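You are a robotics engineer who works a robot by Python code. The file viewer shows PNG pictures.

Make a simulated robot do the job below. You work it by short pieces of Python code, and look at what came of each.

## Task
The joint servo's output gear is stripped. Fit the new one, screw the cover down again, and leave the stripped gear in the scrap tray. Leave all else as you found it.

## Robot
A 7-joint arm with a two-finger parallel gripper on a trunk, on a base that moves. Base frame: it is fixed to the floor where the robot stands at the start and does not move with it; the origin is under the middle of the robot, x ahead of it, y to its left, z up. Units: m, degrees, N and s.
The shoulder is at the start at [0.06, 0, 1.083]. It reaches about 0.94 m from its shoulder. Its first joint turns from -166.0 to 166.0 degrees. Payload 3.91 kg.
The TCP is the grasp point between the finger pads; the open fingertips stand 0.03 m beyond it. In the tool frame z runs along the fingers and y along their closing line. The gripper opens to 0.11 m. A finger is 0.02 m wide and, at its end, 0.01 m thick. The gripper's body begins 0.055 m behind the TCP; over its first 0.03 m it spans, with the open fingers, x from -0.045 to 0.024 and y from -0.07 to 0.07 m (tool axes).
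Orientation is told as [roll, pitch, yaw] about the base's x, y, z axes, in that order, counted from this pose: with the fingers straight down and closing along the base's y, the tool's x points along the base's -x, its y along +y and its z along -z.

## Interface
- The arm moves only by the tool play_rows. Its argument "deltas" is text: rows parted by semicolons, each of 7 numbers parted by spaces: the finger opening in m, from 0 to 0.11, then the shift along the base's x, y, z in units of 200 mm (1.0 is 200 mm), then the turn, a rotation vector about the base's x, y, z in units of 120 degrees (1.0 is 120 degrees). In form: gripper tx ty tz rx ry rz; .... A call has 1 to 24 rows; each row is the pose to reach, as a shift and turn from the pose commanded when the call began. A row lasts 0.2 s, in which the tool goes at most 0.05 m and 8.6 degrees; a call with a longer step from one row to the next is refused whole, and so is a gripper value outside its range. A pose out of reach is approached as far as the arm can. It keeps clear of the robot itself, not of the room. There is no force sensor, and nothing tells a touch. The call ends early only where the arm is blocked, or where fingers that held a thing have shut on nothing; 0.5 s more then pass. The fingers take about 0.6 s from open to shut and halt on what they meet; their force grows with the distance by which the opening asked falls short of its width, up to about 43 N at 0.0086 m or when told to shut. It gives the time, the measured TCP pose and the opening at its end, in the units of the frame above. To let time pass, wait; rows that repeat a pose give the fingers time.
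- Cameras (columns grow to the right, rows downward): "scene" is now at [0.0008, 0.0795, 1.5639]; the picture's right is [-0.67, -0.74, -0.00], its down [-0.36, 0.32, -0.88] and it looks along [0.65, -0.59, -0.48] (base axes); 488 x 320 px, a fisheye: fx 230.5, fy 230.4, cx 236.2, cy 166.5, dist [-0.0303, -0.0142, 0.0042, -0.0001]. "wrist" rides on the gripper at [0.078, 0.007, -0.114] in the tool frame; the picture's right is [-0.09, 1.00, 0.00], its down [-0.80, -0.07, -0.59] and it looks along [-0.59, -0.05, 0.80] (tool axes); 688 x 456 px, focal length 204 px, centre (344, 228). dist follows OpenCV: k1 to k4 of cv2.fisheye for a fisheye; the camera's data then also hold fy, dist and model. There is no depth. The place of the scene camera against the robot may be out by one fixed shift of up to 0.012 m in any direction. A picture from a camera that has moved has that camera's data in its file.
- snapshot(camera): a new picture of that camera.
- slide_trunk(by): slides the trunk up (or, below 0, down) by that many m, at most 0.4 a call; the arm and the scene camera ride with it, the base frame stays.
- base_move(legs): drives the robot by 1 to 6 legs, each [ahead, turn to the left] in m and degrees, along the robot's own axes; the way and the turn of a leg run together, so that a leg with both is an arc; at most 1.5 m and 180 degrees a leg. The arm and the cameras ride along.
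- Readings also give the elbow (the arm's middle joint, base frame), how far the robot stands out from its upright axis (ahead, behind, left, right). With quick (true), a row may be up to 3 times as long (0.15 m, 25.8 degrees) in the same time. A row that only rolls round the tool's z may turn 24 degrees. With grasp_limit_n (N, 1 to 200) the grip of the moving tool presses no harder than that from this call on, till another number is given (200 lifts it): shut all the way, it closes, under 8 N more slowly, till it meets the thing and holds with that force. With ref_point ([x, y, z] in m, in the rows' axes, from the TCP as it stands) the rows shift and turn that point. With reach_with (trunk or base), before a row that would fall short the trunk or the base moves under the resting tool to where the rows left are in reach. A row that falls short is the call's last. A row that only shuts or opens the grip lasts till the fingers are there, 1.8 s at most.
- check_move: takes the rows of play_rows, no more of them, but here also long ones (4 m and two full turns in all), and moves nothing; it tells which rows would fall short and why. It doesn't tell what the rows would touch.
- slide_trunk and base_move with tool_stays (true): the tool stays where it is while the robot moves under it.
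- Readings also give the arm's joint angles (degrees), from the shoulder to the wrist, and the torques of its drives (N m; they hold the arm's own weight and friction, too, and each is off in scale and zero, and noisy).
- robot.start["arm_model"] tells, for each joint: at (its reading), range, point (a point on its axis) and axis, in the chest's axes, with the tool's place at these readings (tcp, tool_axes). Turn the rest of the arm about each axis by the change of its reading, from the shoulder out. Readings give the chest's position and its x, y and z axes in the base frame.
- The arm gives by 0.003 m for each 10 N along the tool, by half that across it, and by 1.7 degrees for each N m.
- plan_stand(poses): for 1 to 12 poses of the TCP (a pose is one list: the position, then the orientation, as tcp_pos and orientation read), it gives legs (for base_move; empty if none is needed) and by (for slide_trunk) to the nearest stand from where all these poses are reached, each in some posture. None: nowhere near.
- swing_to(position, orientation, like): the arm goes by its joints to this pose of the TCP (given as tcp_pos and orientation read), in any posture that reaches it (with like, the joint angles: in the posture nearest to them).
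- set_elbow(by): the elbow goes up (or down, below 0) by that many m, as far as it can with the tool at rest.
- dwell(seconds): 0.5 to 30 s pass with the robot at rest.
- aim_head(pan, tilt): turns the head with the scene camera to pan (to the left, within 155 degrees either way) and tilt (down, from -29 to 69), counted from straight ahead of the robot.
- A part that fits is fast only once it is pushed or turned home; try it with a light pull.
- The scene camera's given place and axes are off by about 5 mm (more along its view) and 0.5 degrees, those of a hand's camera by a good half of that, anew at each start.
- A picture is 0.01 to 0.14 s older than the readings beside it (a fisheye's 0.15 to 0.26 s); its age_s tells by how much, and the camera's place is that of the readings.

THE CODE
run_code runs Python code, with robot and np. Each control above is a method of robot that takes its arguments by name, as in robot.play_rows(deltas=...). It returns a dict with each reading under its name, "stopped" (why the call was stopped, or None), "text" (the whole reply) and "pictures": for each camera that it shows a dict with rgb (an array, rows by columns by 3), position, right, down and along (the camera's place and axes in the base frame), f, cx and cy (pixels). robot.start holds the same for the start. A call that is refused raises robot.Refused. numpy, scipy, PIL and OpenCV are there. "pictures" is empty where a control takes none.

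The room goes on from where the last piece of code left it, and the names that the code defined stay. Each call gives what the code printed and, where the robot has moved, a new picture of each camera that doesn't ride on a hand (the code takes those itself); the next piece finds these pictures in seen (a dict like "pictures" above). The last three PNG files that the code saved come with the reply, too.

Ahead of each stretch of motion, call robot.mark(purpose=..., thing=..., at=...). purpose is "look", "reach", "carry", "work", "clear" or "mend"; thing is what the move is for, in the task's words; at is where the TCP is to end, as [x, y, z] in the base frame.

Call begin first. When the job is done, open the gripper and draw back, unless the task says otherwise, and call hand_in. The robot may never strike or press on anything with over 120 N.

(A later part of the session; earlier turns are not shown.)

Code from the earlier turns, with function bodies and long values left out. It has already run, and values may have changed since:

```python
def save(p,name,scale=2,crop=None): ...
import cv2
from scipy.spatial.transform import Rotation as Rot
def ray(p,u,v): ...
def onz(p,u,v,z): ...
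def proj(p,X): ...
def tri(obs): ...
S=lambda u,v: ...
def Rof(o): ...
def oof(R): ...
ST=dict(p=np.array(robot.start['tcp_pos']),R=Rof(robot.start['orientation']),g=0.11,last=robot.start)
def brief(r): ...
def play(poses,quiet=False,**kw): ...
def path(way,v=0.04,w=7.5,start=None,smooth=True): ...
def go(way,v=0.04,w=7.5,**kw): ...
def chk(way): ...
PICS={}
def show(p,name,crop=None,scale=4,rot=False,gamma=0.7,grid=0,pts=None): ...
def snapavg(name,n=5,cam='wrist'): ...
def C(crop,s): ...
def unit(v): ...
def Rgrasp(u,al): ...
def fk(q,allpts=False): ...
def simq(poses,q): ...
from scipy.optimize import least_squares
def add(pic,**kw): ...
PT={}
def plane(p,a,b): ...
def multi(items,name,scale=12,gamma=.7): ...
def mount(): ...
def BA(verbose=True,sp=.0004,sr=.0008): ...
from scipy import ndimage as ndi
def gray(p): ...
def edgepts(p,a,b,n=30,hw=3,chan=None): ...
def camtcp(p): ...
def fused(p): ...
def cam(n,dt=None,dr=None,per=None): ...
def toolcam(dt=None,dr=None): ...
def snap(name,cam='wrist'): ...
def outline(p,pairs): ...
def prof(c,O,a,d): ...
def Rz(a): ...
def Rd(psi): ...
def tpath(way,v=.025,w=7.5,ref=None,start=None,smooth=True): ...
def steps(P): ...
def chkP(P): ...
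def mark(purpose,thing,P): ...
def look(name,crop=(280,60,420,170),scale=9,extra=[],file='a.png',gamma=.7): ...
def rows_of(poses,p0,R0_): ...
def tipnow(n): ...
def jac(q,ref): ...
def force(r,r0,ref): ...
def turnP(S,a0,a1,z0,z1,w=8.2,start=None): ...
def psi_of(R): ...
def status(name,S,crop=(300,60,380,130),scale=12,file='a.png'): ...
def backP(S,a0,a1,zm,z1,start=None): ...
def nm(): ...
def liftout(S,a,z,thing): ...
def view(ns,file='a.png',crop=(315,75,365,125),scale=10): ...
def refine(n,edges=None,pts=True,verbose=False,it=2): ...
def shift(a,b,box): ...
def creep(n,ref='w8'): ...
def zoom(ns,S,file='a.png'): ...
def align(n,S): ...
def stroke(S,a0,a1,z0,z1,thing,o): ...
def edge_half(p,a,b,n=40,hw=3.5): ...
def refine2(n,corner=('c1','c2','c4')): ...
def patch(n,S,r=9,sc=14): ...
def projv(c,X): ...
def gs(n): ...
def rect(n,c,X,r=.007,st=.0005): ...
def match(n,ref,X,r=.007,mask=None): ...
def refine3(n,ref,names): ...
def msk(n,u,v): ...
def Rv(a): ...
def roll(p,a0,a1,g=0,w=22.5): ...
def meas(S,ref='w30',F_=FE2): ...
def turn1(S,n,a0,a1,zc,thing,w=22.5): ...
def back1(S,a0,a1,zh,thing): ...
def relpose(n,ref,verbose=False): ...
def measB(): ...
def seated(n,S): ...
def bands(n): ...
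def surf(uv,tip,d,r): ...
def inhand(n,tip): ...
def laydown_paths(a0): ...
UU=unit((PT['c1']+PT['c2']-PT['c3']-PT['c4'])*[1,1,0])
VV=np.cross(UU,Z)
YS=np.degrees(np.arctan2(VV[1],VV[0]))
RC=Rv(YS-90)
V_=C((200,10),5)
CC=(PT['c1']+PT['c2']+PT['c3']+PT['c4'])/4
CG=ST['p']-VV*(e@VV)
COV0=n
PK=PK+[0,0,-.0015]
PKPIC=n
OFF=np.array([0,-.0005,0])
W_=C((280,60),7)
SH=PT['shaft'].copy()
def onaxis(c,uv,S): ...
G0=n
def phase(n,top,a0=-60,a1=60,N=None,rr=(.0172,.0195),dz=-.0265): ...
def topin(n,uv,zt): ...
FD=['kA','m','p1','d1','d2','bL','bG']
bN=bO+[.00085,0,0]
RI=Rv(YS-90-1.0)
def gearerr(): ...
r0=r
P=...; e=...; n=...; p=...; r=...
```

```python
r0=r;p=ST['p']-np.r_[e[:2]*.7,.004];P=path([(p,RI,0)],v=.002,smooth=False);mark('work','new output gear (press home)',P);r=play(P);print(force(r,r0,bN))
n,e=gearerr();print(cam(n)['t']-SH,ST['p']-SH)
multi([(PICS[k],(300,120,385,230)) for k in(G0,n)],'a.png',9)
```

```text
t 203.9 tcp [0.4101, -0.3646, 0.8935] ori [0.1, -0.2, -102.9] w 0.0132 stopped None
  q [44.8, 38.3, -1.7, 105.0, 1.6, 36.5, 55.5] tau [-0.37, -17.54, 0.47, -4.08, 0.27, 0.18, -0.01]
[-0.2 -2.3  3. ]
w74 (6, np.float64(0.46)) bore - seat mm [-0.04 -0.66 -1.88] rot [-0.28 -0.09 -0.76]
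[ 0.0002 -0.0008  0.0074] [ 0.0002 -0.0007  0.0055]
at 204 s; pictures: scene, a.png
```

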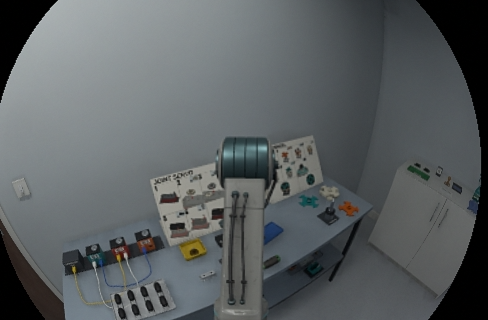

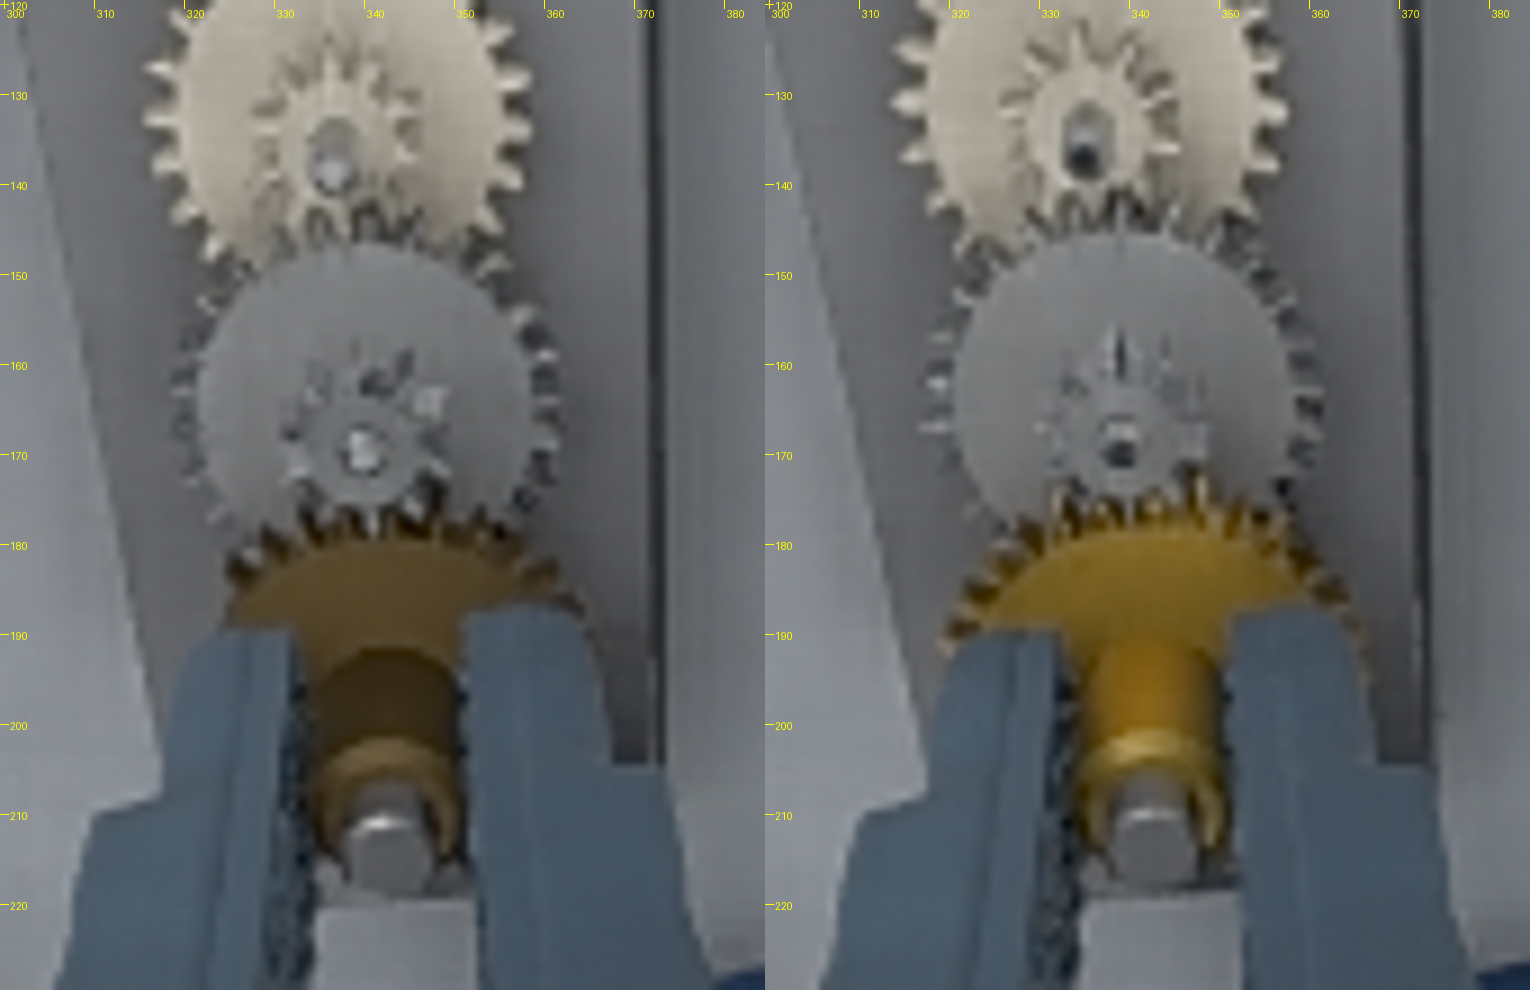

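```python
p=ST['p']-[0,.0003,.002];P=[(p,RI,0)];mark('work','new output gear (press home)',P);r=play(P);print(force(r,r0,bN))
n2,e=gearerr();print(cam(n2)['t']-SH,ST['p']-SH)
p=ST['p']+[0,0,.0035]
P=[(p,RI,0),(p,RI,.03)];P+=path([(np.r_[SH[:2],.925]+OFF,RC,.034)],v=.02,start=P[-1]);mark('clear','new output gear',P);r=play(P)
n=nm();snapavg(n);print(n,refine3(n,'w61',FD));X,er=match(n,'w61',SH,.005);print(X-SH,er)
multi([(PICS[k],(305,110,380,215)) for k in('w61',n)],'a.png',10)
```

```text
t 204.4 tcp [0.4101, -0.3647, 0.8935] ori [0.0, 0.1, -102.8] w 0.0132 stopped None
  q [44.9, 38.4, -1.6, 104.8, 1.7, 36.7, 55.4] tau [0.7, -15.01, 0.14, -4.34, 0.18, -0.44, -0.15]
[-1.3  0.5  8.4]
w75 (6, np.float64(0.48)) bore - seat mm [-0.05 -0.67 -2.16] rot [-0.06 -0.04 -0.76]
[ 0.0003 -0.001   0.0071] [ 0.0002 -0.001   0.0035]
t 206.0 tcp [0.4111, -0.3624, 0.9247] ori [0.2, 0.0, -102.3] w 0.0344 stopped None
  q [44.6, 35.0, -1.8, 104.7, 1.7, 40.3, 54.9] tau [0.9, -17.91, -0.47, -5.87, 0.01, -0.06, -0.12]
w76 (7, np.float64(0.05))
[0.0006 0.0003 0.    ] 0.4693858617396094
at 206 s; pictures: scene, a.png
```

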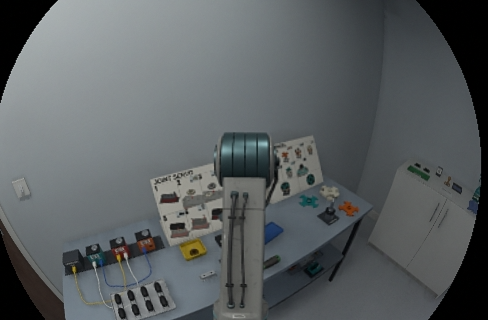

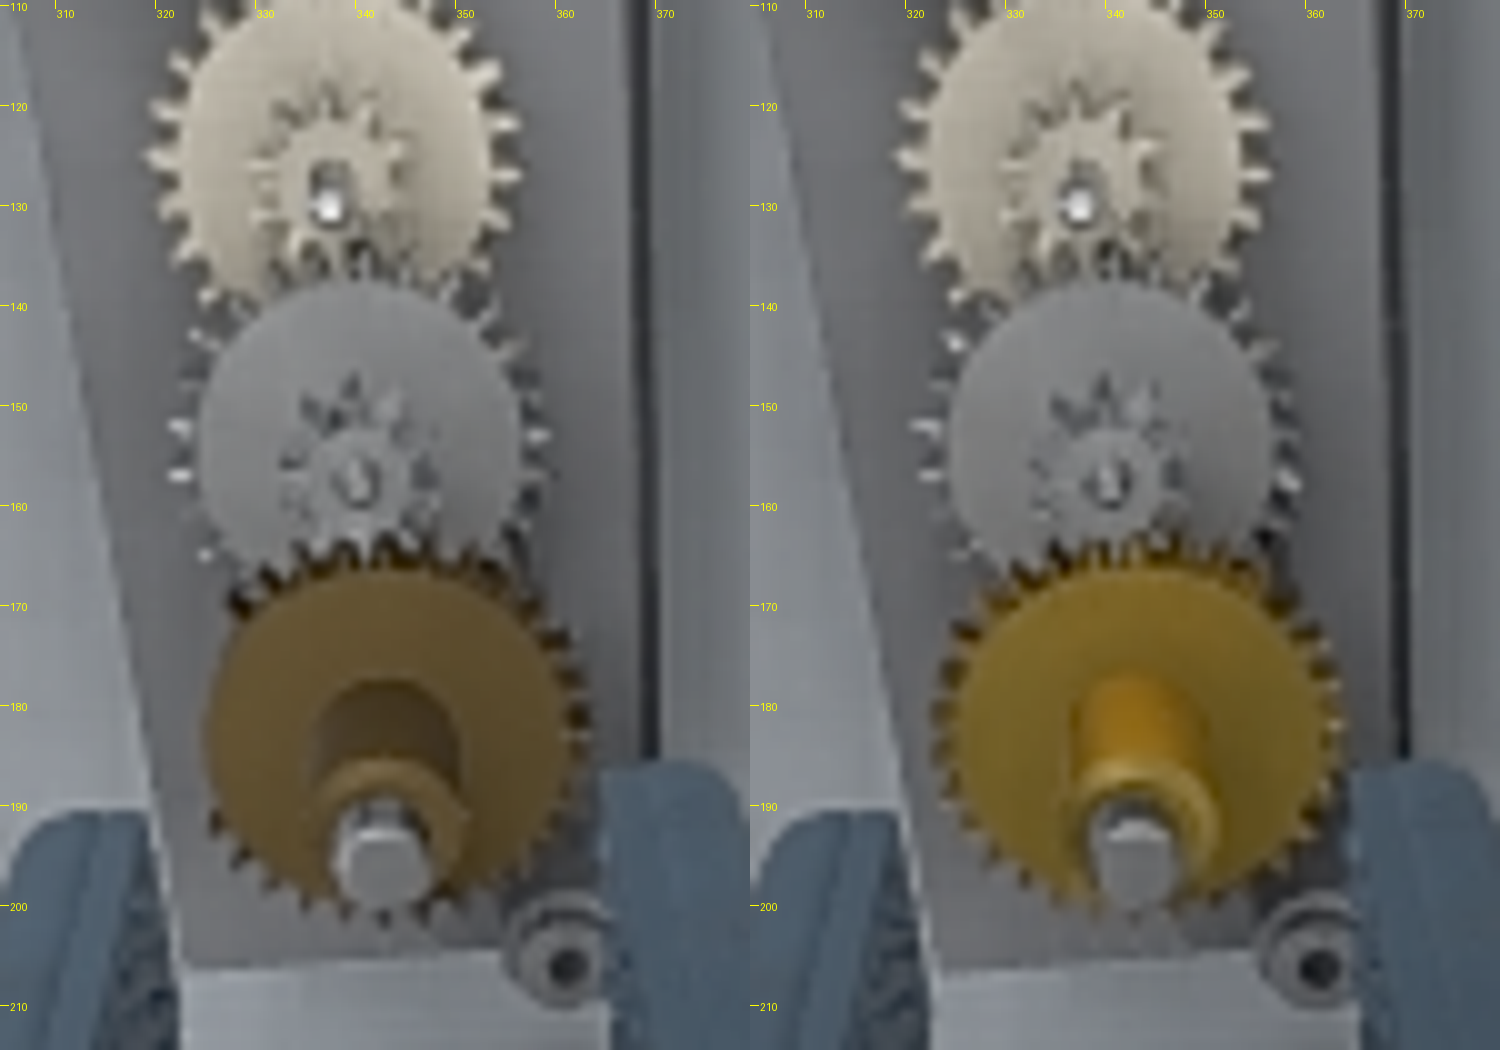

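```python
PG=PK+[0,0,.0004]
P=path([(np.r_[SH[:2]+.03*VV[:2],.935],RC,.06),(np.r_[PK[:2]-.012*VV[:2],.925],RC,.072),(PK+[0,0,.04],RC,.072),(PG,RC,.072)],v=.03)
mark('reach','cover',P);r=play(P+[(PG,RC,0)],grasp_limit_n=25)
n=nm();snapavg(n);COV1=n
multi([(PICS[k],(280,100,390,255)) for k in(PKPIC,n)],'a.png',7)
multi([(PICS[k],(100,200,220,315)) for k in(PKPIC,n)],'b.png',6)
```

```text
t 209.1 tcp [0.5236, -0.3837, 0.8382] ori [0.0, 0.0, -101.8] w 0.0513 stopped None
  q [38.8, 54.8, -1.3, 81.5, 1.5, 43.7, 61.1] tau [0.98, -23.08, -0.3, -6.03, 0.06, -0.05, -0.11]
at 209 s; pictures: scene, a.png, b.png
```

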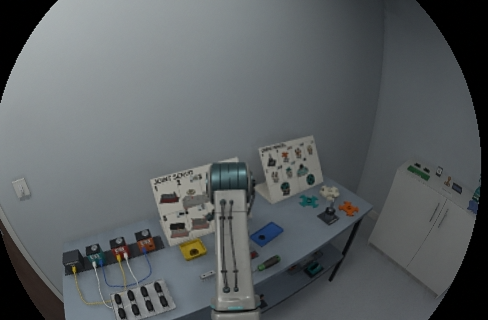

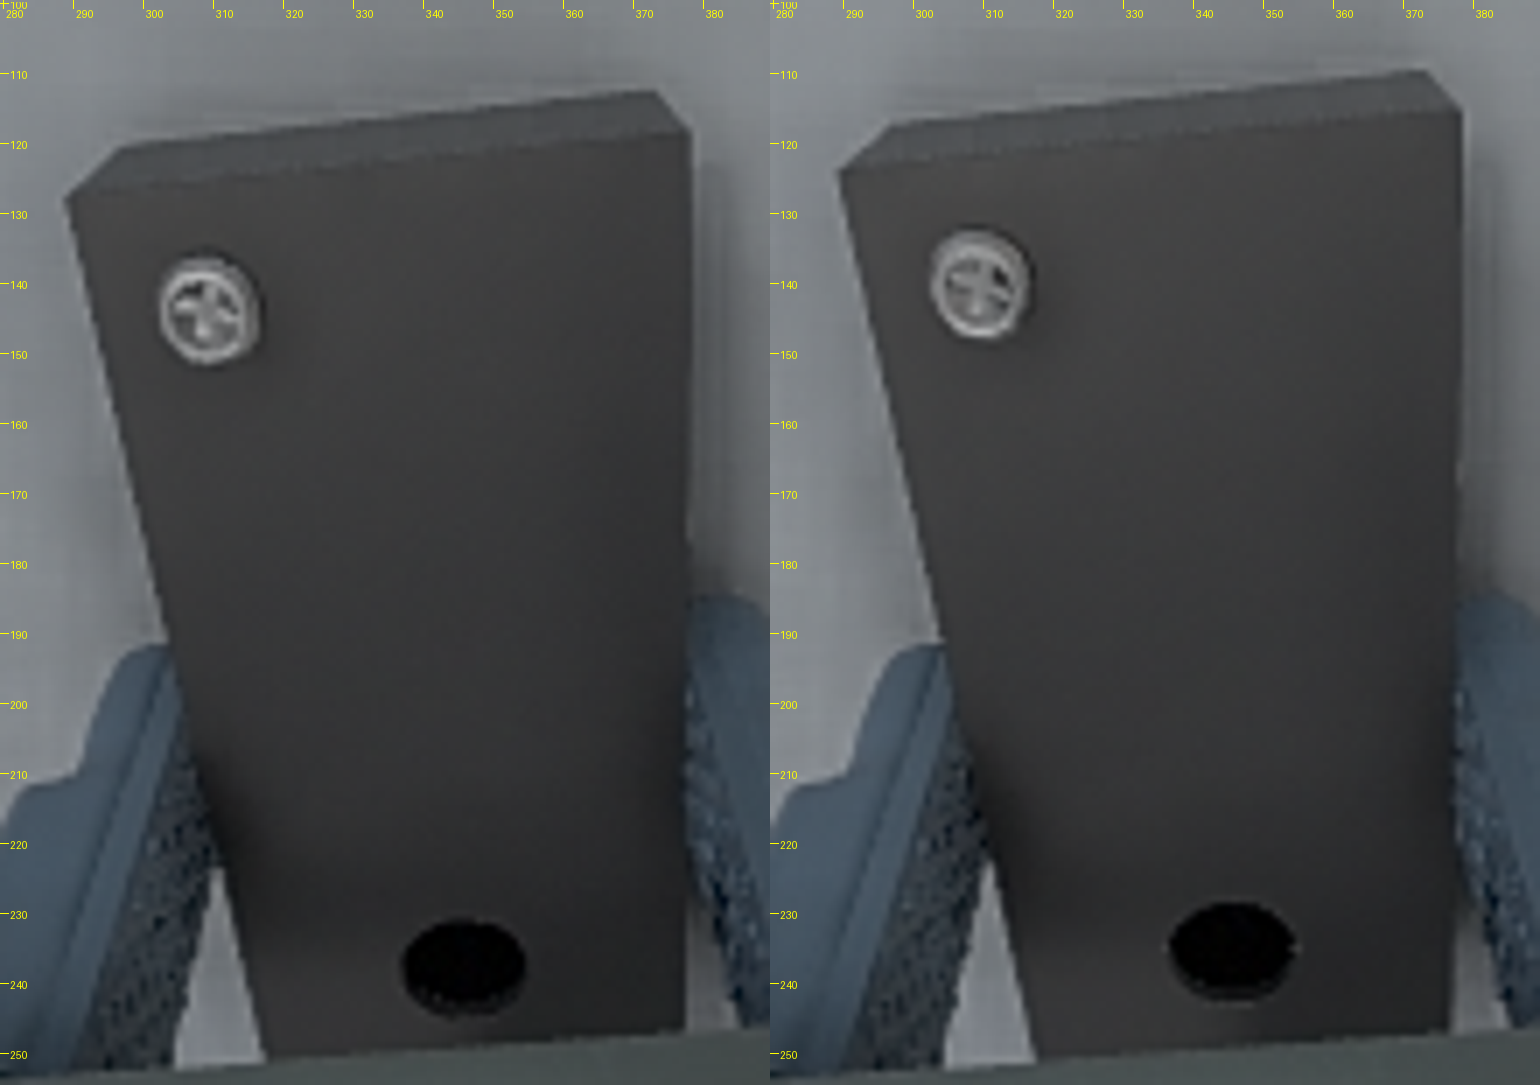

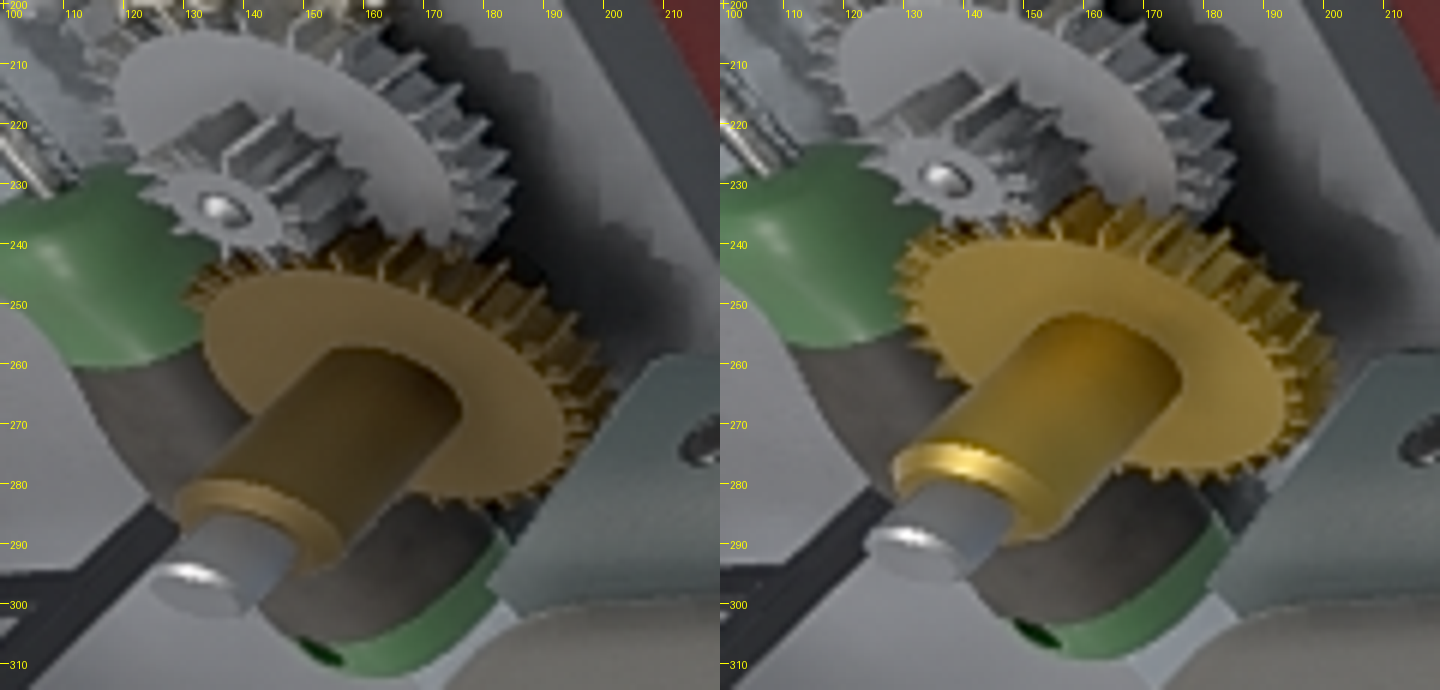

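```python
FC=['bL','bG','q1','q2','hp2']
c54=cam('w54');PT['q1']=onz(c54,*V_(500,380),.806);PT['q2']=onz(c54,*V_(848,340),.806);PT['hp2']=onz(c54,*V_(600,57),.806)
print(refine3(COV0,'w54',FC[:4]),refine3('w57','w54',FC[:4]));c0=cam(COV0);print(c0['t']-CC,cam('w57')['t']-CC)
tc=toolcam();Z_=C((280,100),7)
zt=c0['t'][2]-.8695
def tz(uv,z): o,d=ray(tc,*uv);return o+d*(z-o[2])/d[2]
U0=np.array([Z_(66,198),Z_(691,131),Z_(656,90),Z_(121,149),Z_(463,968)],np.float32);X0=np.array([tz(uv,z) for uv,z in zip(U0,[zt,zt,zt+.025,zt+.025,zt])])
def coverfit(n):
    a=ndi.gaussian_filter(gray(PICS[PKPIC]),.8).astype(np.uint8);b=ndi.gaussian_filter(gray(PICS[n]),.8).astype(np.uint8)
    U1=cv2.calcOpticalFlowPyrLK(a,b,U0[:,None],None,winSize=(25,25),maxLevel=1,criteria=(3,50,.001))[0][:,0];print(U1-U0)
    f=lambda x:np.r_[(np.c_[projv(tc,X0@Rot.from_rotvec([0,x[3],0]).as_matrix().T+x[:3])]-U1).ravel()/.12,x[3]/.002,x[2]/.001]
    s=least_squares(f,np.zeros(4),x_scale=1e-3);print(s.x,s.fun.round(1));return s.x
cx=coverfit(COV1);ccT=c0['R'].T@(CC-c0['t'])+cx[:3];print(ccT)
CI=CG-RC@cx[:3]
P=path([(PG+[0,0,.06],RC,0),(CI+.09*VV-.016*UU+[0,0,.058],RC,0),(CI+.015*VV+[0,0,.06],RC,0),(CI+[0,0,.054],RC,0),(CI+[0,0,.029],RC,0)],v=.022)
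mark('carry','cover onto the servo',P);r0=play(P)
def coverr():
    n=nm();snapavg(n);q=refine3(n,'w54',FC[:4]);c=cam(n);e=c['t']+c['R']@ccT-CC;print(n,q,'cover - seat mm',(1e3*e).round(2),'rot',Rot.from_matrix(c['R']@c0['R'].T).as_rotvec(degrees=True).round(2));return n,e
n,e=coverr();multi([(PICS[k],(280,60,390,255)) for k in(COV0,n)],'a.png',6)
```

```text
(4, np.float64(0.06)) (4, np.float64(0.06))
[-0.0005 -0.      0.0126] [-0.0005 -0.      0.0207]
[[ 0.398  -3.122 ]
 [ 0.0228 -2.468 ]
 [ 0.1121 -2.433 ]
 [ 0.3444 -2.9751]
 [ 0.0093 -1.2616]]
[ 0.0014  0.0003  0.0006 -0.002 ] [-2.4  2.3  2.2 -3.9  1.   0.1 -1.9  5.1  1.2 -4.  -1.   0.6]
[0.0015 0.0008 0.0132]
t 211.9 tcp [0.4141, -0.3392, 0.911] ori [0.1, 0.0, -101.8] w 0.0513 stopped None
  q [42.6, 35.0, -1.4, 107.9, 1.4, 37.0, 56.9] tau [1.25, -17.79, -0.39, -5.23, 0.09, -0.19, -0.12]
w78 (4, np.float64(0.06)) cover - seat mm [-0.87  0.32 28.31] rot [0.03 0.01 0.27]
at 212 s; pictures: scene, a.png
```

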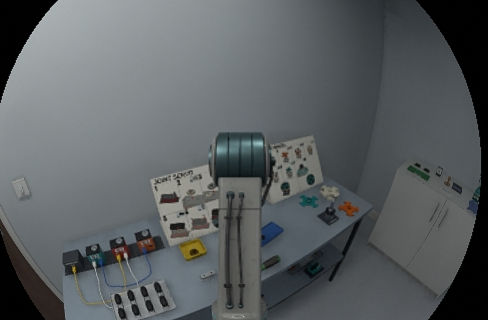

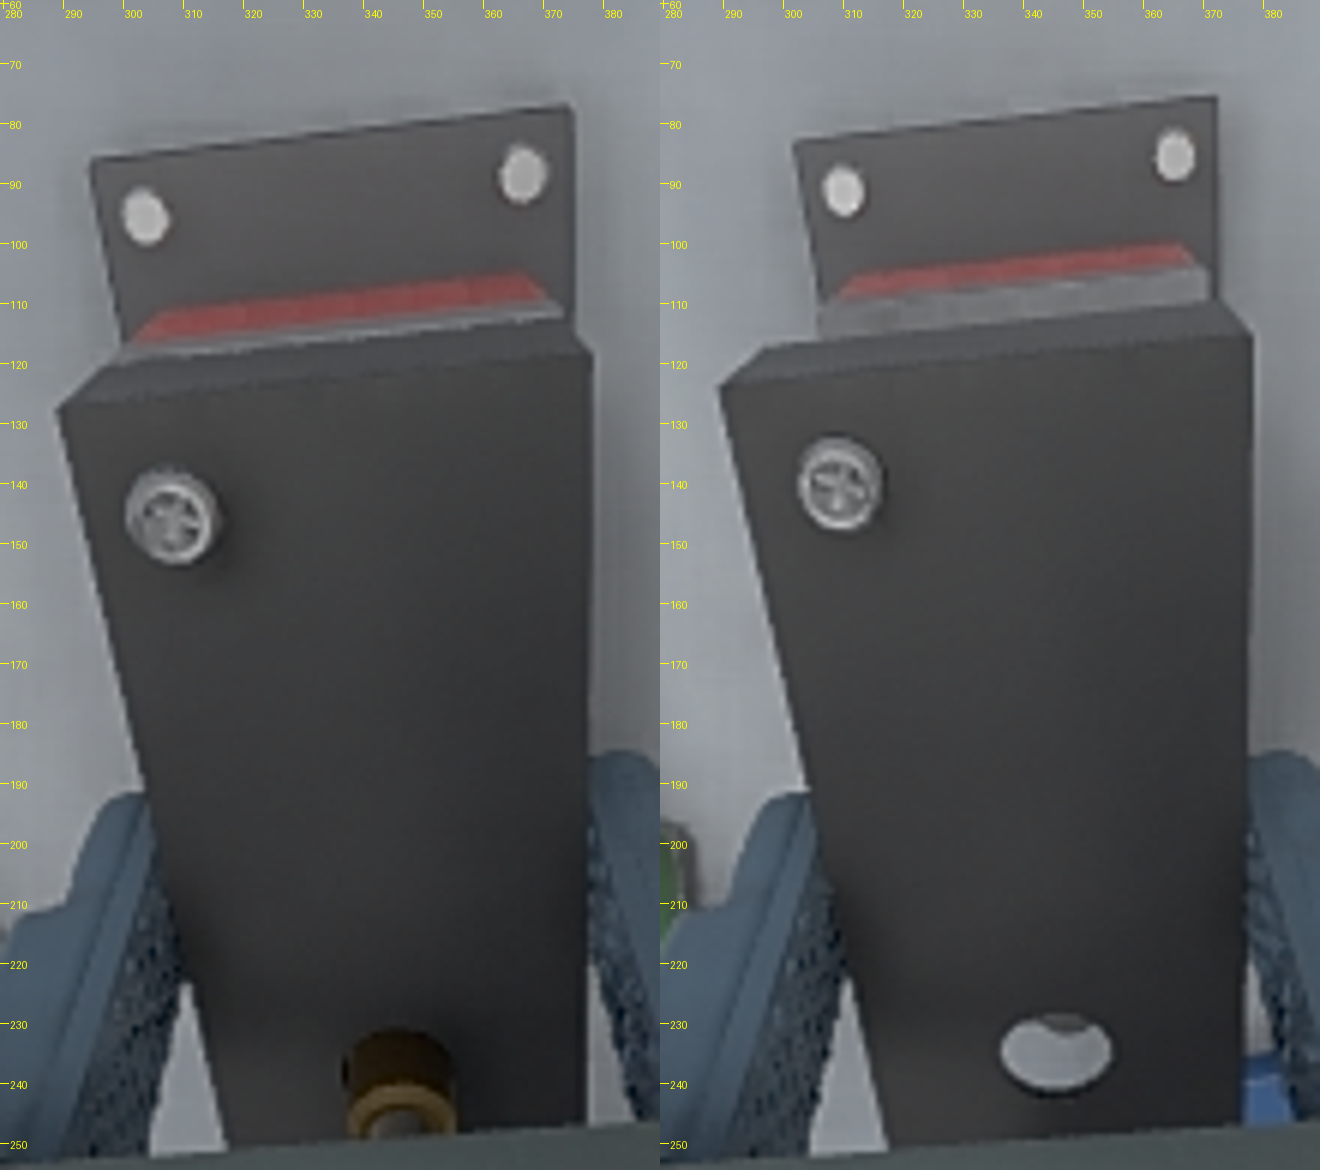

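```python
def coverfit(n):
    a=ndi.gaussian_filter(gray(PICS[PKPIC]),.8).round().astype(np.uint8);b=ndi.gaussian_filter(gray(PICS[n]),.8).round().astype(np.uint8)
    U1=cv2.calcOpticalFlowPyrLK(a,b,U0[:,None],(U0+np.float32([0,-3]))[:,None].copy(),winSize=(15,15),maxLevel=0,criteria=(3,50,.001),flags=cv2.OPTFLOW_USE_INITIAL_FLOW)[0][:,0];print(U1-U0)
    f=lambda x:np.r_[(np.c_[projv(tc,X0@Rot.from_rotvec([0,x[3],0]).as_matrix().T+x[:3])]-U1).ravel()/.12,x[3]/.002,x[2]/.001,x[1]/.00005]
    s=least_squares(f,np.zeros(4),x_scale=1e-3);print(s.x,s.fun.round(1));return s.x
cx=coverfit(COV1);ccT=c0['R'].T@(CC-c0['t'])+cx[:3]
c=cam(n);e=c['t']+c['R']@ccT-CC;print(e)
RC2=Rv(YS-90-.25)
p=ST['p']-np.r_[e[:2]*.7,.012];P=path([(p+[0,0,.008],RC2,0),(p,RC2,0)],v=.004,smooth=False);mark('carry','cover onto the servo',P);r=play(P);print(force(r,r0,ccT))
n,e=coverr();multi([(PICS[k],(280,60,390,255)) for k in('w57',n)],'a.png',6)
```

```text
[[ 0.4213 -3.3045]
 [ 0.0664 -2.5511]
 [ 0.2233 -2.5231]
 [-0.0431 -2.865 ]
 [-0.1783 -2.3295]]
[0.0013 0.0001 0.0014 0.0016] [-2.5  3.  -1.1 -3.7 -2.3 -0.8  1.   2.4  1.5 -0.3  0.8  1.4  2.6]
[-0.001   0.0003  0.0275]
t 212.8 tcp [0.4162, -0.3379, 0.9018] ori [0.2, -0.1, -102.3] w 0.0513 stopped None
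  q [42.5, 36.3, -1.6, 107.8, 1.6, 35.7, 57.2] tau [0.84, -15.74, -0.93, -4.74, -0.18, -0.41, -0.07]
[-0.3  1.2  4.4]
w79 (4, np.float64(0.03)) cover - seat mm [ 0.02 -0.27 17.83] rot [-0.14 -0.04 -0.22]
at 213 s; pictures: scene, a.png
```

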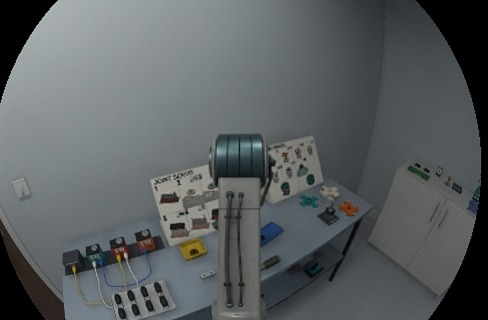

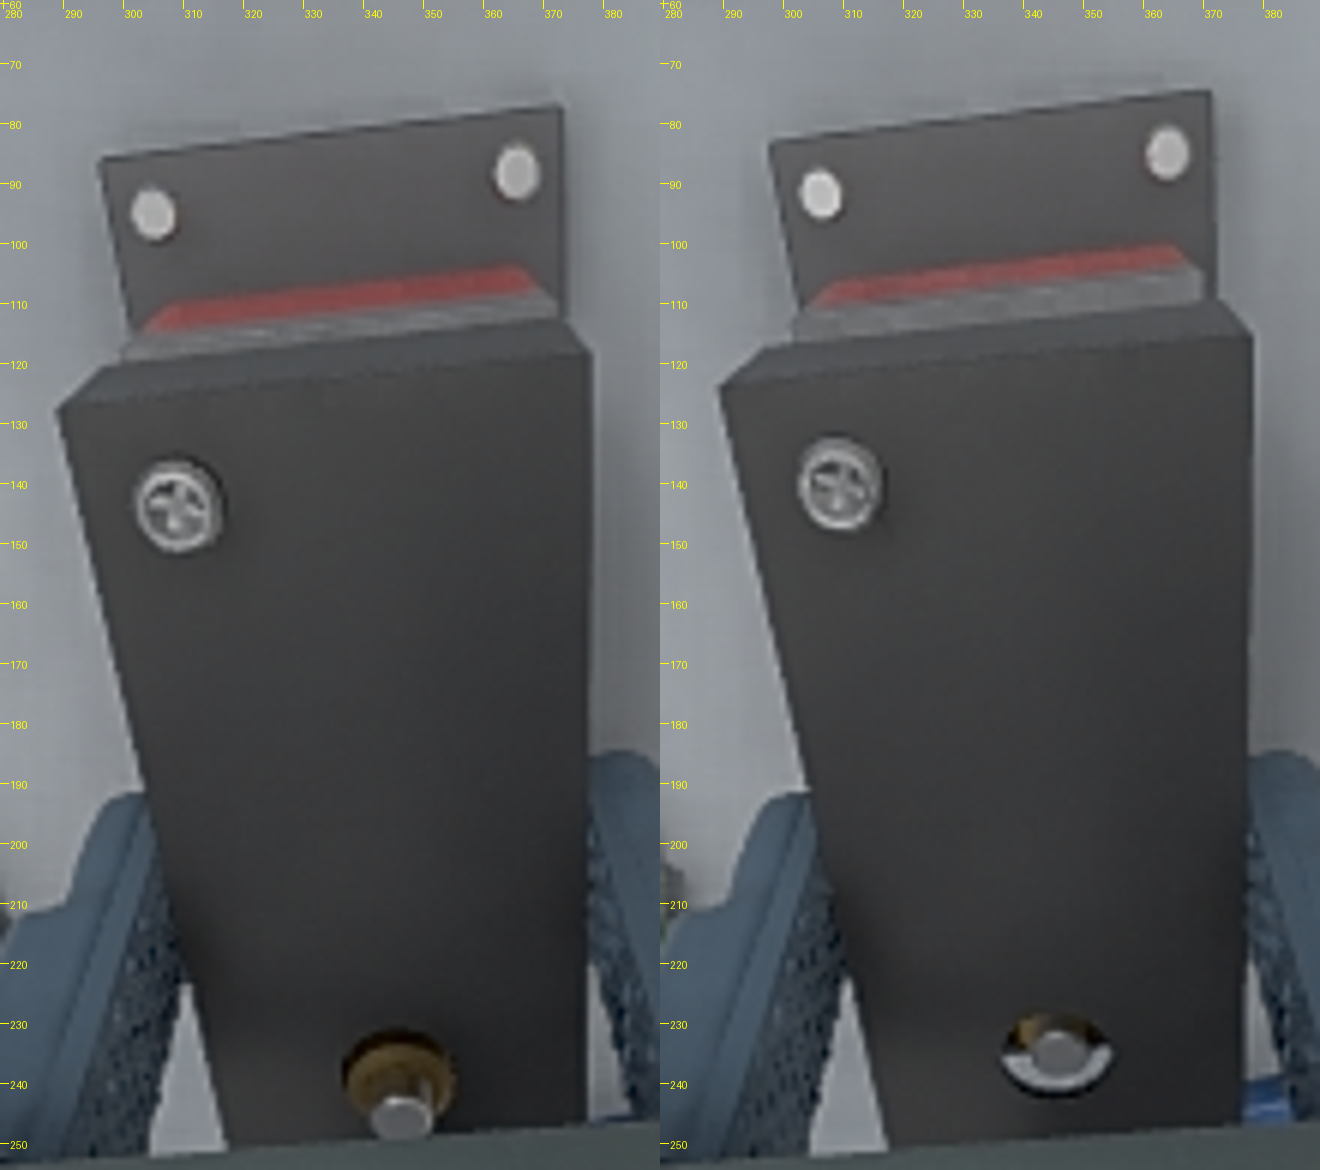

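```python
print(Rot.from_matrix(cam('w57')['R']@c0['R'].T).as_rotvec(degrees=True))
RC2=Rv(YS-90+.45);p=ST['p'].copy()
P=[(p,RC2,0)];mark('carry','cover onto the servo',P);r=play(P);print(force(r,r0,ccT))
n,e=coverr();multi([(PICS[k],(325,215,365,255)) for k in('w79',n)],'a.png',16)
```

```text
[ 0.0281  0.0119 -0.0602]
t 213.1 tcp [0.4164, -0.3378, 0.9017] ori [0.1, -0.3, -102.2] w 0.0513 stopped None
  q [42.3, 36.3, -1.7, 107.8, 1.5, 35.7, 57.4] tau [0.79, -15.5, -0.63, -4.79, -0.21, -0.25, -0.35]
[-0.1  0.7  4. ]
w80 (4, np.float64(0.08)) cover - seat mm [ 0.25 -0.31 17.25] rot [-0.28  0.02 -0.15]
at 213 s; pictures: scene, a.png
```

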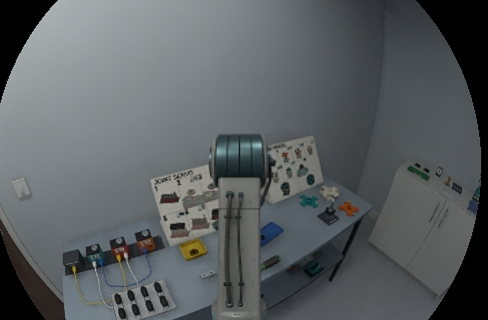

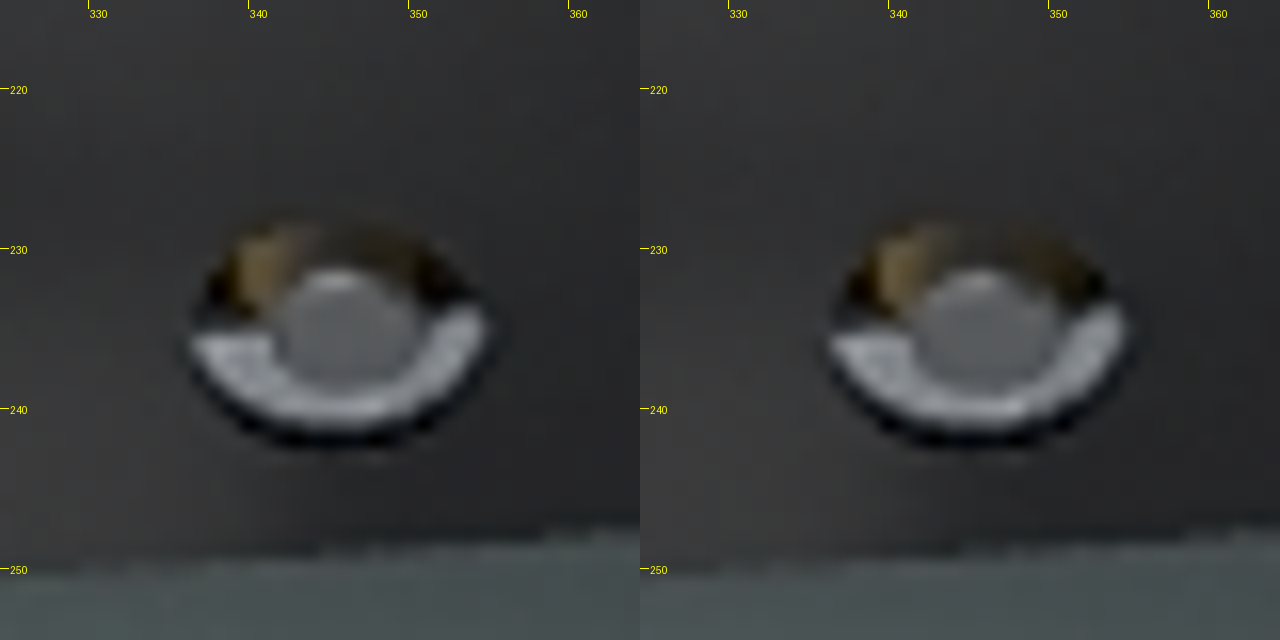

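```python
p=ST['p']-.0003*UU
P=[(p+[0,0,.0045],RC2,0)];mark('mend','cover onto the servo',P);r=play(P);r1=r;print(force(r,r0,ccT))
n,e=coverr();multi([(PICS[k],(325,215,365,255)) for k in('w79',n)],'a.png',16);print(e@UU,e@VV)
```

```text
t 213.6 tcp [0.416, -0.3408, 0.9022] ori [-0.2, 0.0, -101.7] w 0.0513 stopped None
  q [42.4, 36.2, -1.6, 107.3, 1.5, 36.7, 56.9] tau [0.46, -18.28, -0.59, -5.46, -0.06, -0.09, -0.02]
[ 0.1 -0.4 -1.4]
w81 (4, np.float64(0.05)) cover - seat mm [ 1.07 -0.95 19.32] rot [0.06 0.27 0.3 ]
-0.0007095409872953358 0.0012426951358072158
at 214 s; pictures: scene, a.png
```

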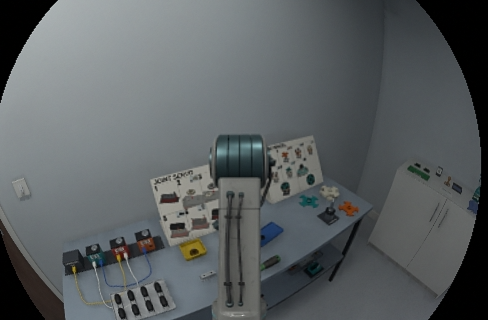

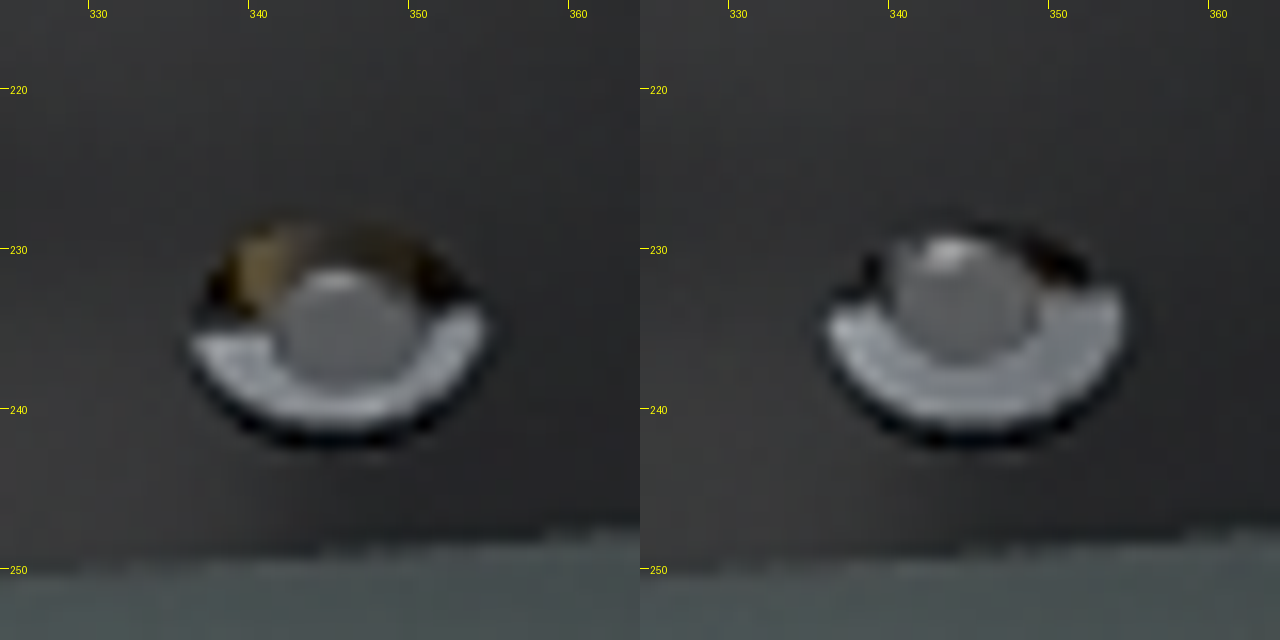

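```python
p=ST['p']+.0003*UU-.0009*VV
P=[(p,RC2,0),(p-[0,0,.002],RC2,0),(p-[0,0,.004],RC2,0)];mark('carry','cover onto the servo',P);r=play(P);print(force(r,r1,ccT))
n,e=coverr();multi([(PICS[k],(325,215,365,255)) for k in('w79',n)],'a.png',16);print(e@UU,e@VV)
```

```text
t 214.4 tcp [0.4145, -0.339, 0.9014] ori [-0.2, -0.1, -101.9] w 0.0513 stopped None
  q [42.3, 36.3, -1.7, 107.7, 1.5, 36.0, 57.0] tau [0.5, -17.14, -0.56, -4.58, -0.04, -0.31, -0.04]
[-0.5  0.4  3.7]
w82 (4, np.float64(0.04)) cover - seat mm [ 0.07 -0.26 17.58] rot [-0.06  0.26  0.18]
-0.00023758998904713894 0.00012300857404850315
at 214 s; pictures: scene, a.png
```

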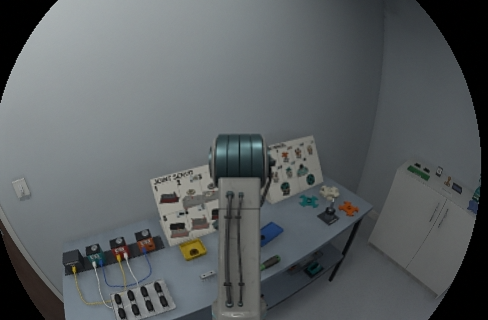

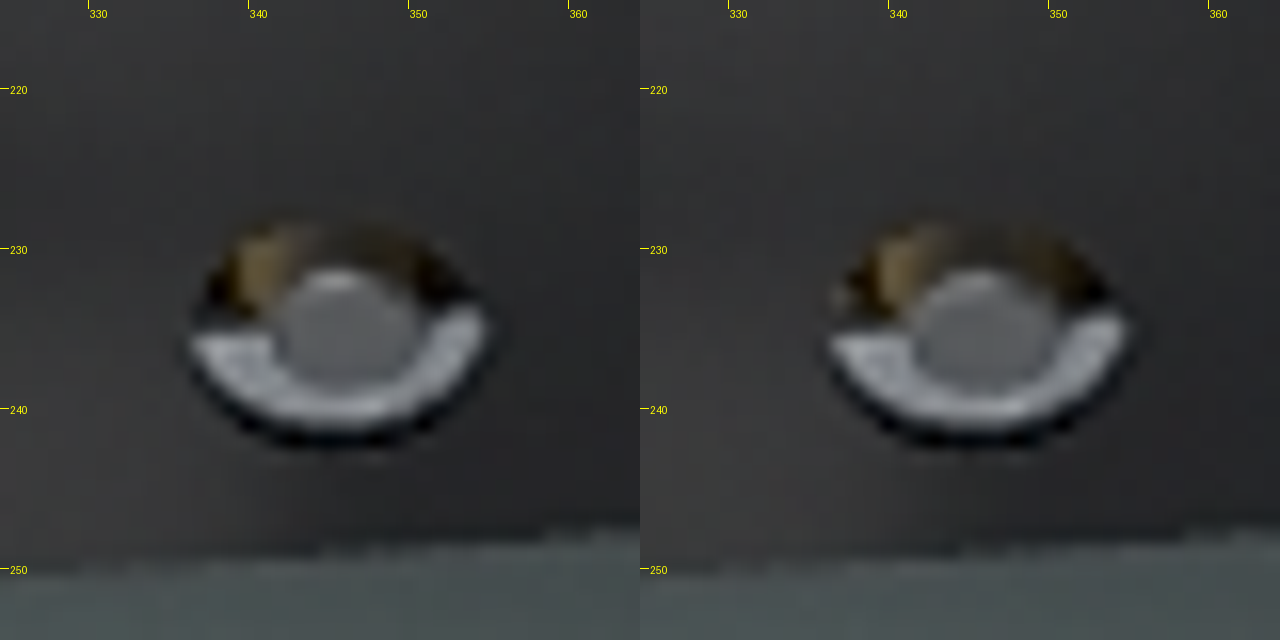

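```python
kA=PT['kA'].copy();kB=onz(cam('w61'),*W_(572,1026),kA[2]);print('kA',(kA-CC)@UU,(kA-CC)@VV,'kB',(kB-CC)@UU,(kB-CC)@VV,kA[2])
for k in('c1','c2','c3','c4','d1','d2','cb4','sA','sB','shaft'): print(k,round((PT[k]-CC)@UU,4),round((PT[k]-CC)@VV,4),round(PT[k][2],4))
def circ(n,X,r,z,m=24): return [proj(cam(n),np.r_[X[:2],z]+r*np.array([np.cos(a),np.sin(a),0])) for a in np.linspace(0,2*np.pi,m,endpoint=False)]
multi([(PICS['w59'],(0,105,90,170),circ('w59',kA,.0052,kA[2])+circ('w59',kA,.0067,.8632)+circ('w59',kA,.0067,.8448)),(PICS['w62'],(288,70,326,110),circ('w62',kA,.0052,kA[2])+circ('w62',kA,.0067,.8632))],'a.png',12)
for k in('w78','w79','w80','w81','w82'):
    c=cam(k);rv=Rot.from_matrix(c['R']@c0['R'].T).as_rotvec(degrees=True);print(k,'tilt about VV',round(rv@VV,2),'about UU',round(rv@UU,2))
```

```text
kA 0.04981456132309214 -0.015403440909051064 kB -0.04931661464413283 0.016424547444609673 0.8669688708387504
c1 0.0591 -0.0257 0.8695
c2 0.0594 0.0258 0.8695
c3 -0.0592 0.0258 0.8695
c4 -0.0594 -0.0256 0.8693
d1 0.0596 -0.0245 0.8449
d2 0.0595 0.026 0.845
cb4 -0.0592 -0.0253 0.8444
sA 0.0499 -0.0157 0.8731
sB -0.0496 0.0161 0.8731
shaft -0.0256 0.0001 0.8881
w78 tilt about VV 0.02 about UU 0.02
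w79 tilt about VV -0.13 about UU -0.07
w80 tilt about VV -0.28 about UU -0.04
w81 tilt about VV 0.0 about UU 0.27
w82 tilt about VV -0.11 about UU 0.25
at 214 s; pictures: a.png
```

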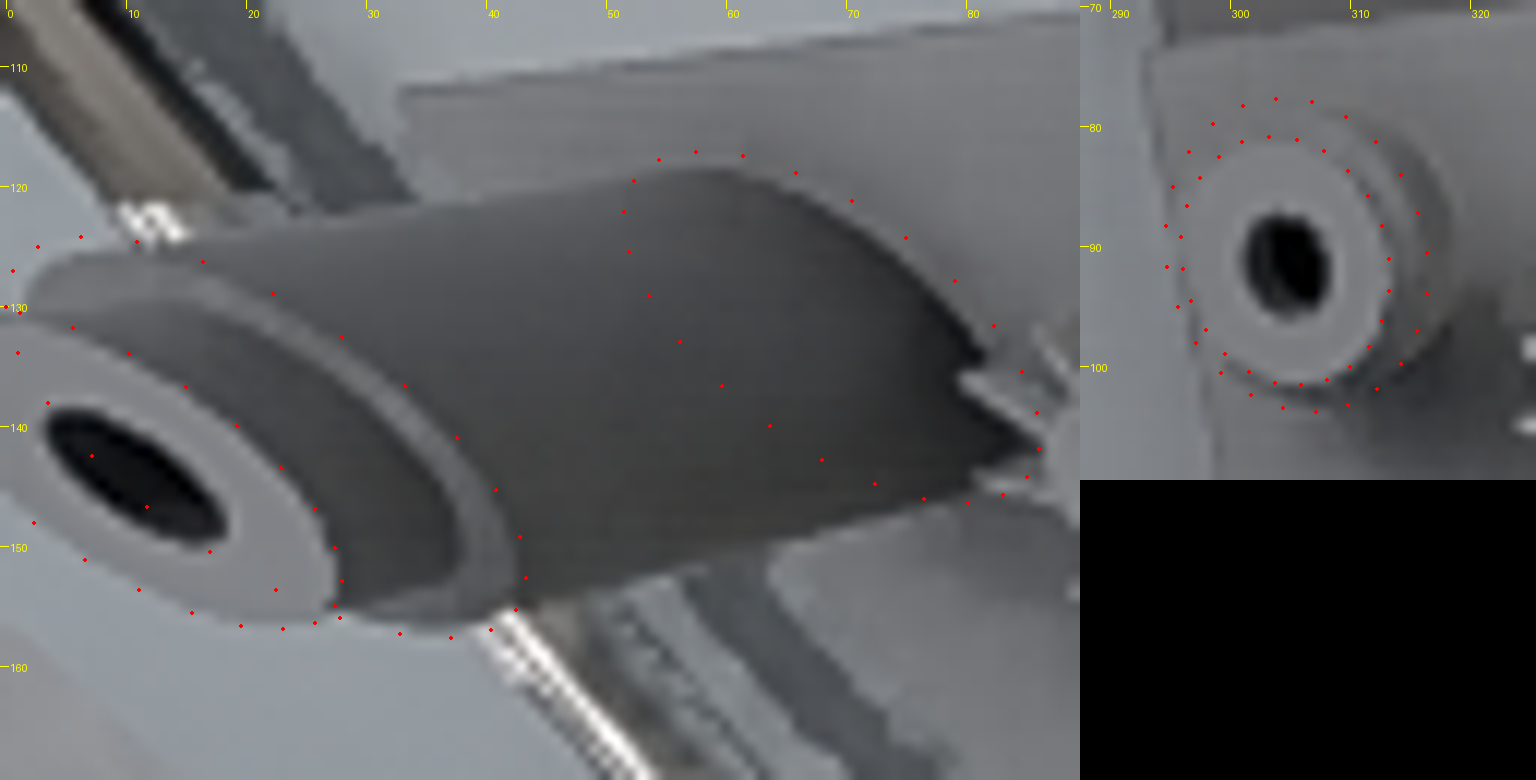

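```python
def edgepos(n,axis,lo,hi,along0,along1,z,m=40):
    """profile across an edge in servo coordinates; returns positions (mm) of the strongest steps"""
    c=cam(n);a,b=(UU,VV) if axis=='U' else (VV,UU);s=np.arange(lo,hi,.00005);t=np.linspace(along0,along1,m)
    P=np.r_[CC[:2],z]+s[:,None,None]*a+t[None,:,None]*b;u_,v_=projv(c,P.reshape(-1,3))
    pr=ndi.map_coordinates(gray(PICS[n]),[v_,u_],order=3).reshape(len(s),m).mean(1);g=ndi.gaussian_filter1d(pr,5,order=1)
    from scipy.signal import find_peaks
    pk=find_peaks(abs(g),height=abs(g).max()*.25)[0];return [(round(s[i]*1e3,2),round(g[i]*10,1)) for i in pk]
for k,h in(('w54',0),(COV0,0),('w57',.0085),('w79',.0182),('w82',.0182)):
    print(k,'plate end',edgepos(k,'U',.072,.08,-.025,.025,.806),'sides',edgepos(k,'V',-.033,-.0285,.064,.074,.806),edgepos(k,'V',.0285,.033,.064,.074,.806))
    print('   cover bottom end',edgepos(k,'U',.0582,.061,-.02,.02,.8447+h),'top end',edgepos(k,'U',.057,.0608,-.02,.02,.8695+h))
    print('   left near',edgepos(k,'V',-.028,-.023,.04,.056,.8695+h),'far',edgepos(k,'V',-.028,-.023,-.04,-.02,.8695+h),'right near',edgepos(k,'V',.023,.028,.04,.056,.8695+h),'far',edgepos(k,'V',.023,.028,-.04,-.02,.8695+h))
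```

```text
w54 plate end [(np.float64(77.4), np.float64(28.2))] sides [(np.float64(-31.3), np.float64(-24.9))] [(np.float64(32.0), np.float64(26.7))]
   cover bottom end [(np.float64(59.4), np.float64(16.7)), (np.float64(60.5), np.float64(-6.2))] top end [(np.float64(59.7), np.float64(2.9))]
   left near [(np.float64(-25.7), np.float64(-42.5))] far [(np.float64(-25.75), np.float64(-36.6))] right near [(np.float64(25.95), np.float64(18.8))] far [(np.float64(25.9), np.float64(25.3))]
w55 plate end [(np.float64(76.5), np.float64(-8.1)), (np.float64(77.45), np.float64(31.4))] sides [(np.float64(-31.3), np.float64(-28.5))] [(np.float64(32.0), np.float64(30.3))]
   cover bottom end [(np.float64(58.8), np.float64(24.2)), (np.float64(59.7), np.float64(-9.3))] top end [(np.float64(59.2), np.float64(4.0))]
   left near [(np.float64(-26.25), np.float64(-50.3))] far [(np.float64(-26.2), np.float64(-38.0))] right near [(np.float64(25.5), np.float64(30.1))] far [(np.float64(25.3), np.float64(40.9))]
w57 plate end [(np.float64(77.5), np.float64(31.1))] sides [(np.float64(-31.35), np.float64(-27.1))] [(np.float64(30.55), np.float64(-7.6)), (np.float64(31.75), np.float64(16.6))]
   cover bottom end [(np.float64(58.95), np.float64(17.0))] top end [(np.float64(59.25), np.float64(4.6))]
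   left near [(np.float64(-26.05), np.float64(-52.5))] far [(np.float64(-26.1), np.float64(-37.8))] right near [(np.float64(25.55), np.float64(31.9))] far [(np.float64(25.25), np.float64(35.6))]
w79 plate end [(np.float64(77.45), np.float64(30.1))] sides [(np.float64(-31.35), np.float64(-27.3)), (np.float64(-30.15), np.float64(7.1))] [(np.float64(30.4), np.float64(-4.3)), (np.float64(31.95), np.float64(16.3))]
   cover bottom end [(np.float64(58.85), np.float64(16.2))] top end [(np.float64(59.25), np.float64(4.8))]
   left near [(np.float64(-25.8), np.float64(-52.6))] far [(np.float64(-26.45), np.float64(-40.5))] right near [(np.float64(25.8), np.float64(39.4))] far [(np.float64(25.15), np.float64(24.1))]
w82 plate end [(np.float64(76.5), np.float64(-8.2)), (np.float64(77.45), np.float64(31.7))] sides [(np.float64(-31.3), np.float64(-27.7))] [(np.float64(32.05), np.float64(22.4))]
   cover bottom end [(np.float64(58.9), np.float64(17.0))] top end [(np.float64(59.25), np.float64(5.6))]
   left near [(np.float64(-26.0), np.float64(-53.3))] far [(np.float64(-26.2), np.float64(-41.1))] right near [(np.float64(25.45), np.float64(37.8))] far [(np.float64(25.3), np.float64(24.3))]
at 214 s; pictures: none, as the robot has not moved
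```

```python
ccT=ccT-RC.T@((e@UU+.00048)*UU+(e@VV+.00048)*VV)
p=ST['p']+.00055*UU+.00042*VV
P=[(p+[0,0,.0038],RC2,0)];mark('mend','cover onto the servo',P);r=play(P);r1=r
n,e=coverr();print(e@UU,e@VV)
if max(abs(e@UU),abs(e@VV))>.0002: p=p-np.r_[e[:2]*.7,0]
P=[(p+[0,0,.003],RC2,0),(p+[0,0,.0015],RC2,0),(p-[0,0,.0005],RC2,0)];mark('carry','cover onto the servo',P);r=play(P);print(force(r,r1,ccT))
n,e=coverr();print(e@UU,e@VV);multi([(PICS[k],(325,215,365,255)) for k in('w79',n)],'a.png',16)
```

```text
t 215.1 tcp [0.415, -0.3395, 0.9025] ori [-0.3, 0.1, -101.8] w 0.0513 stopped None
  q [42.3, 36.1, -1.7, 107.6, 1.5, 36.5, 57.0] tau [0.85, -18.95, -0.22, -5.28, 0.04, -0.06, -0.09]
w83 (4, np.float64(0.03)) cover - seat mm [ 0.25  0.19 19.66] rot [0.17 0.34 0.27]
0.00024196346685386504 0.0001991152914447568
t 215.9 tcp [0.4157, -0.339, 0.9008] ori [-0.1, -0.2, -101.8] w 0.0513 stopped None
  q [42.3, 36.2, -1.7, 107.8, 1.5, 35.9, 56.9] tau [0.84, -16.38, -1.03, -4.17, -0.15, -0.14, 0.03]
[0.4 0.9 5.4]
w84 (4, np.float64(0.04)) cover - seat mm [-0.58  0.13 17.51] rot [-0.1   0.22  0.23]
6.452261368635147e-06 -0.0005949847015676575
at 216 s; pictures: scene, a.png
```

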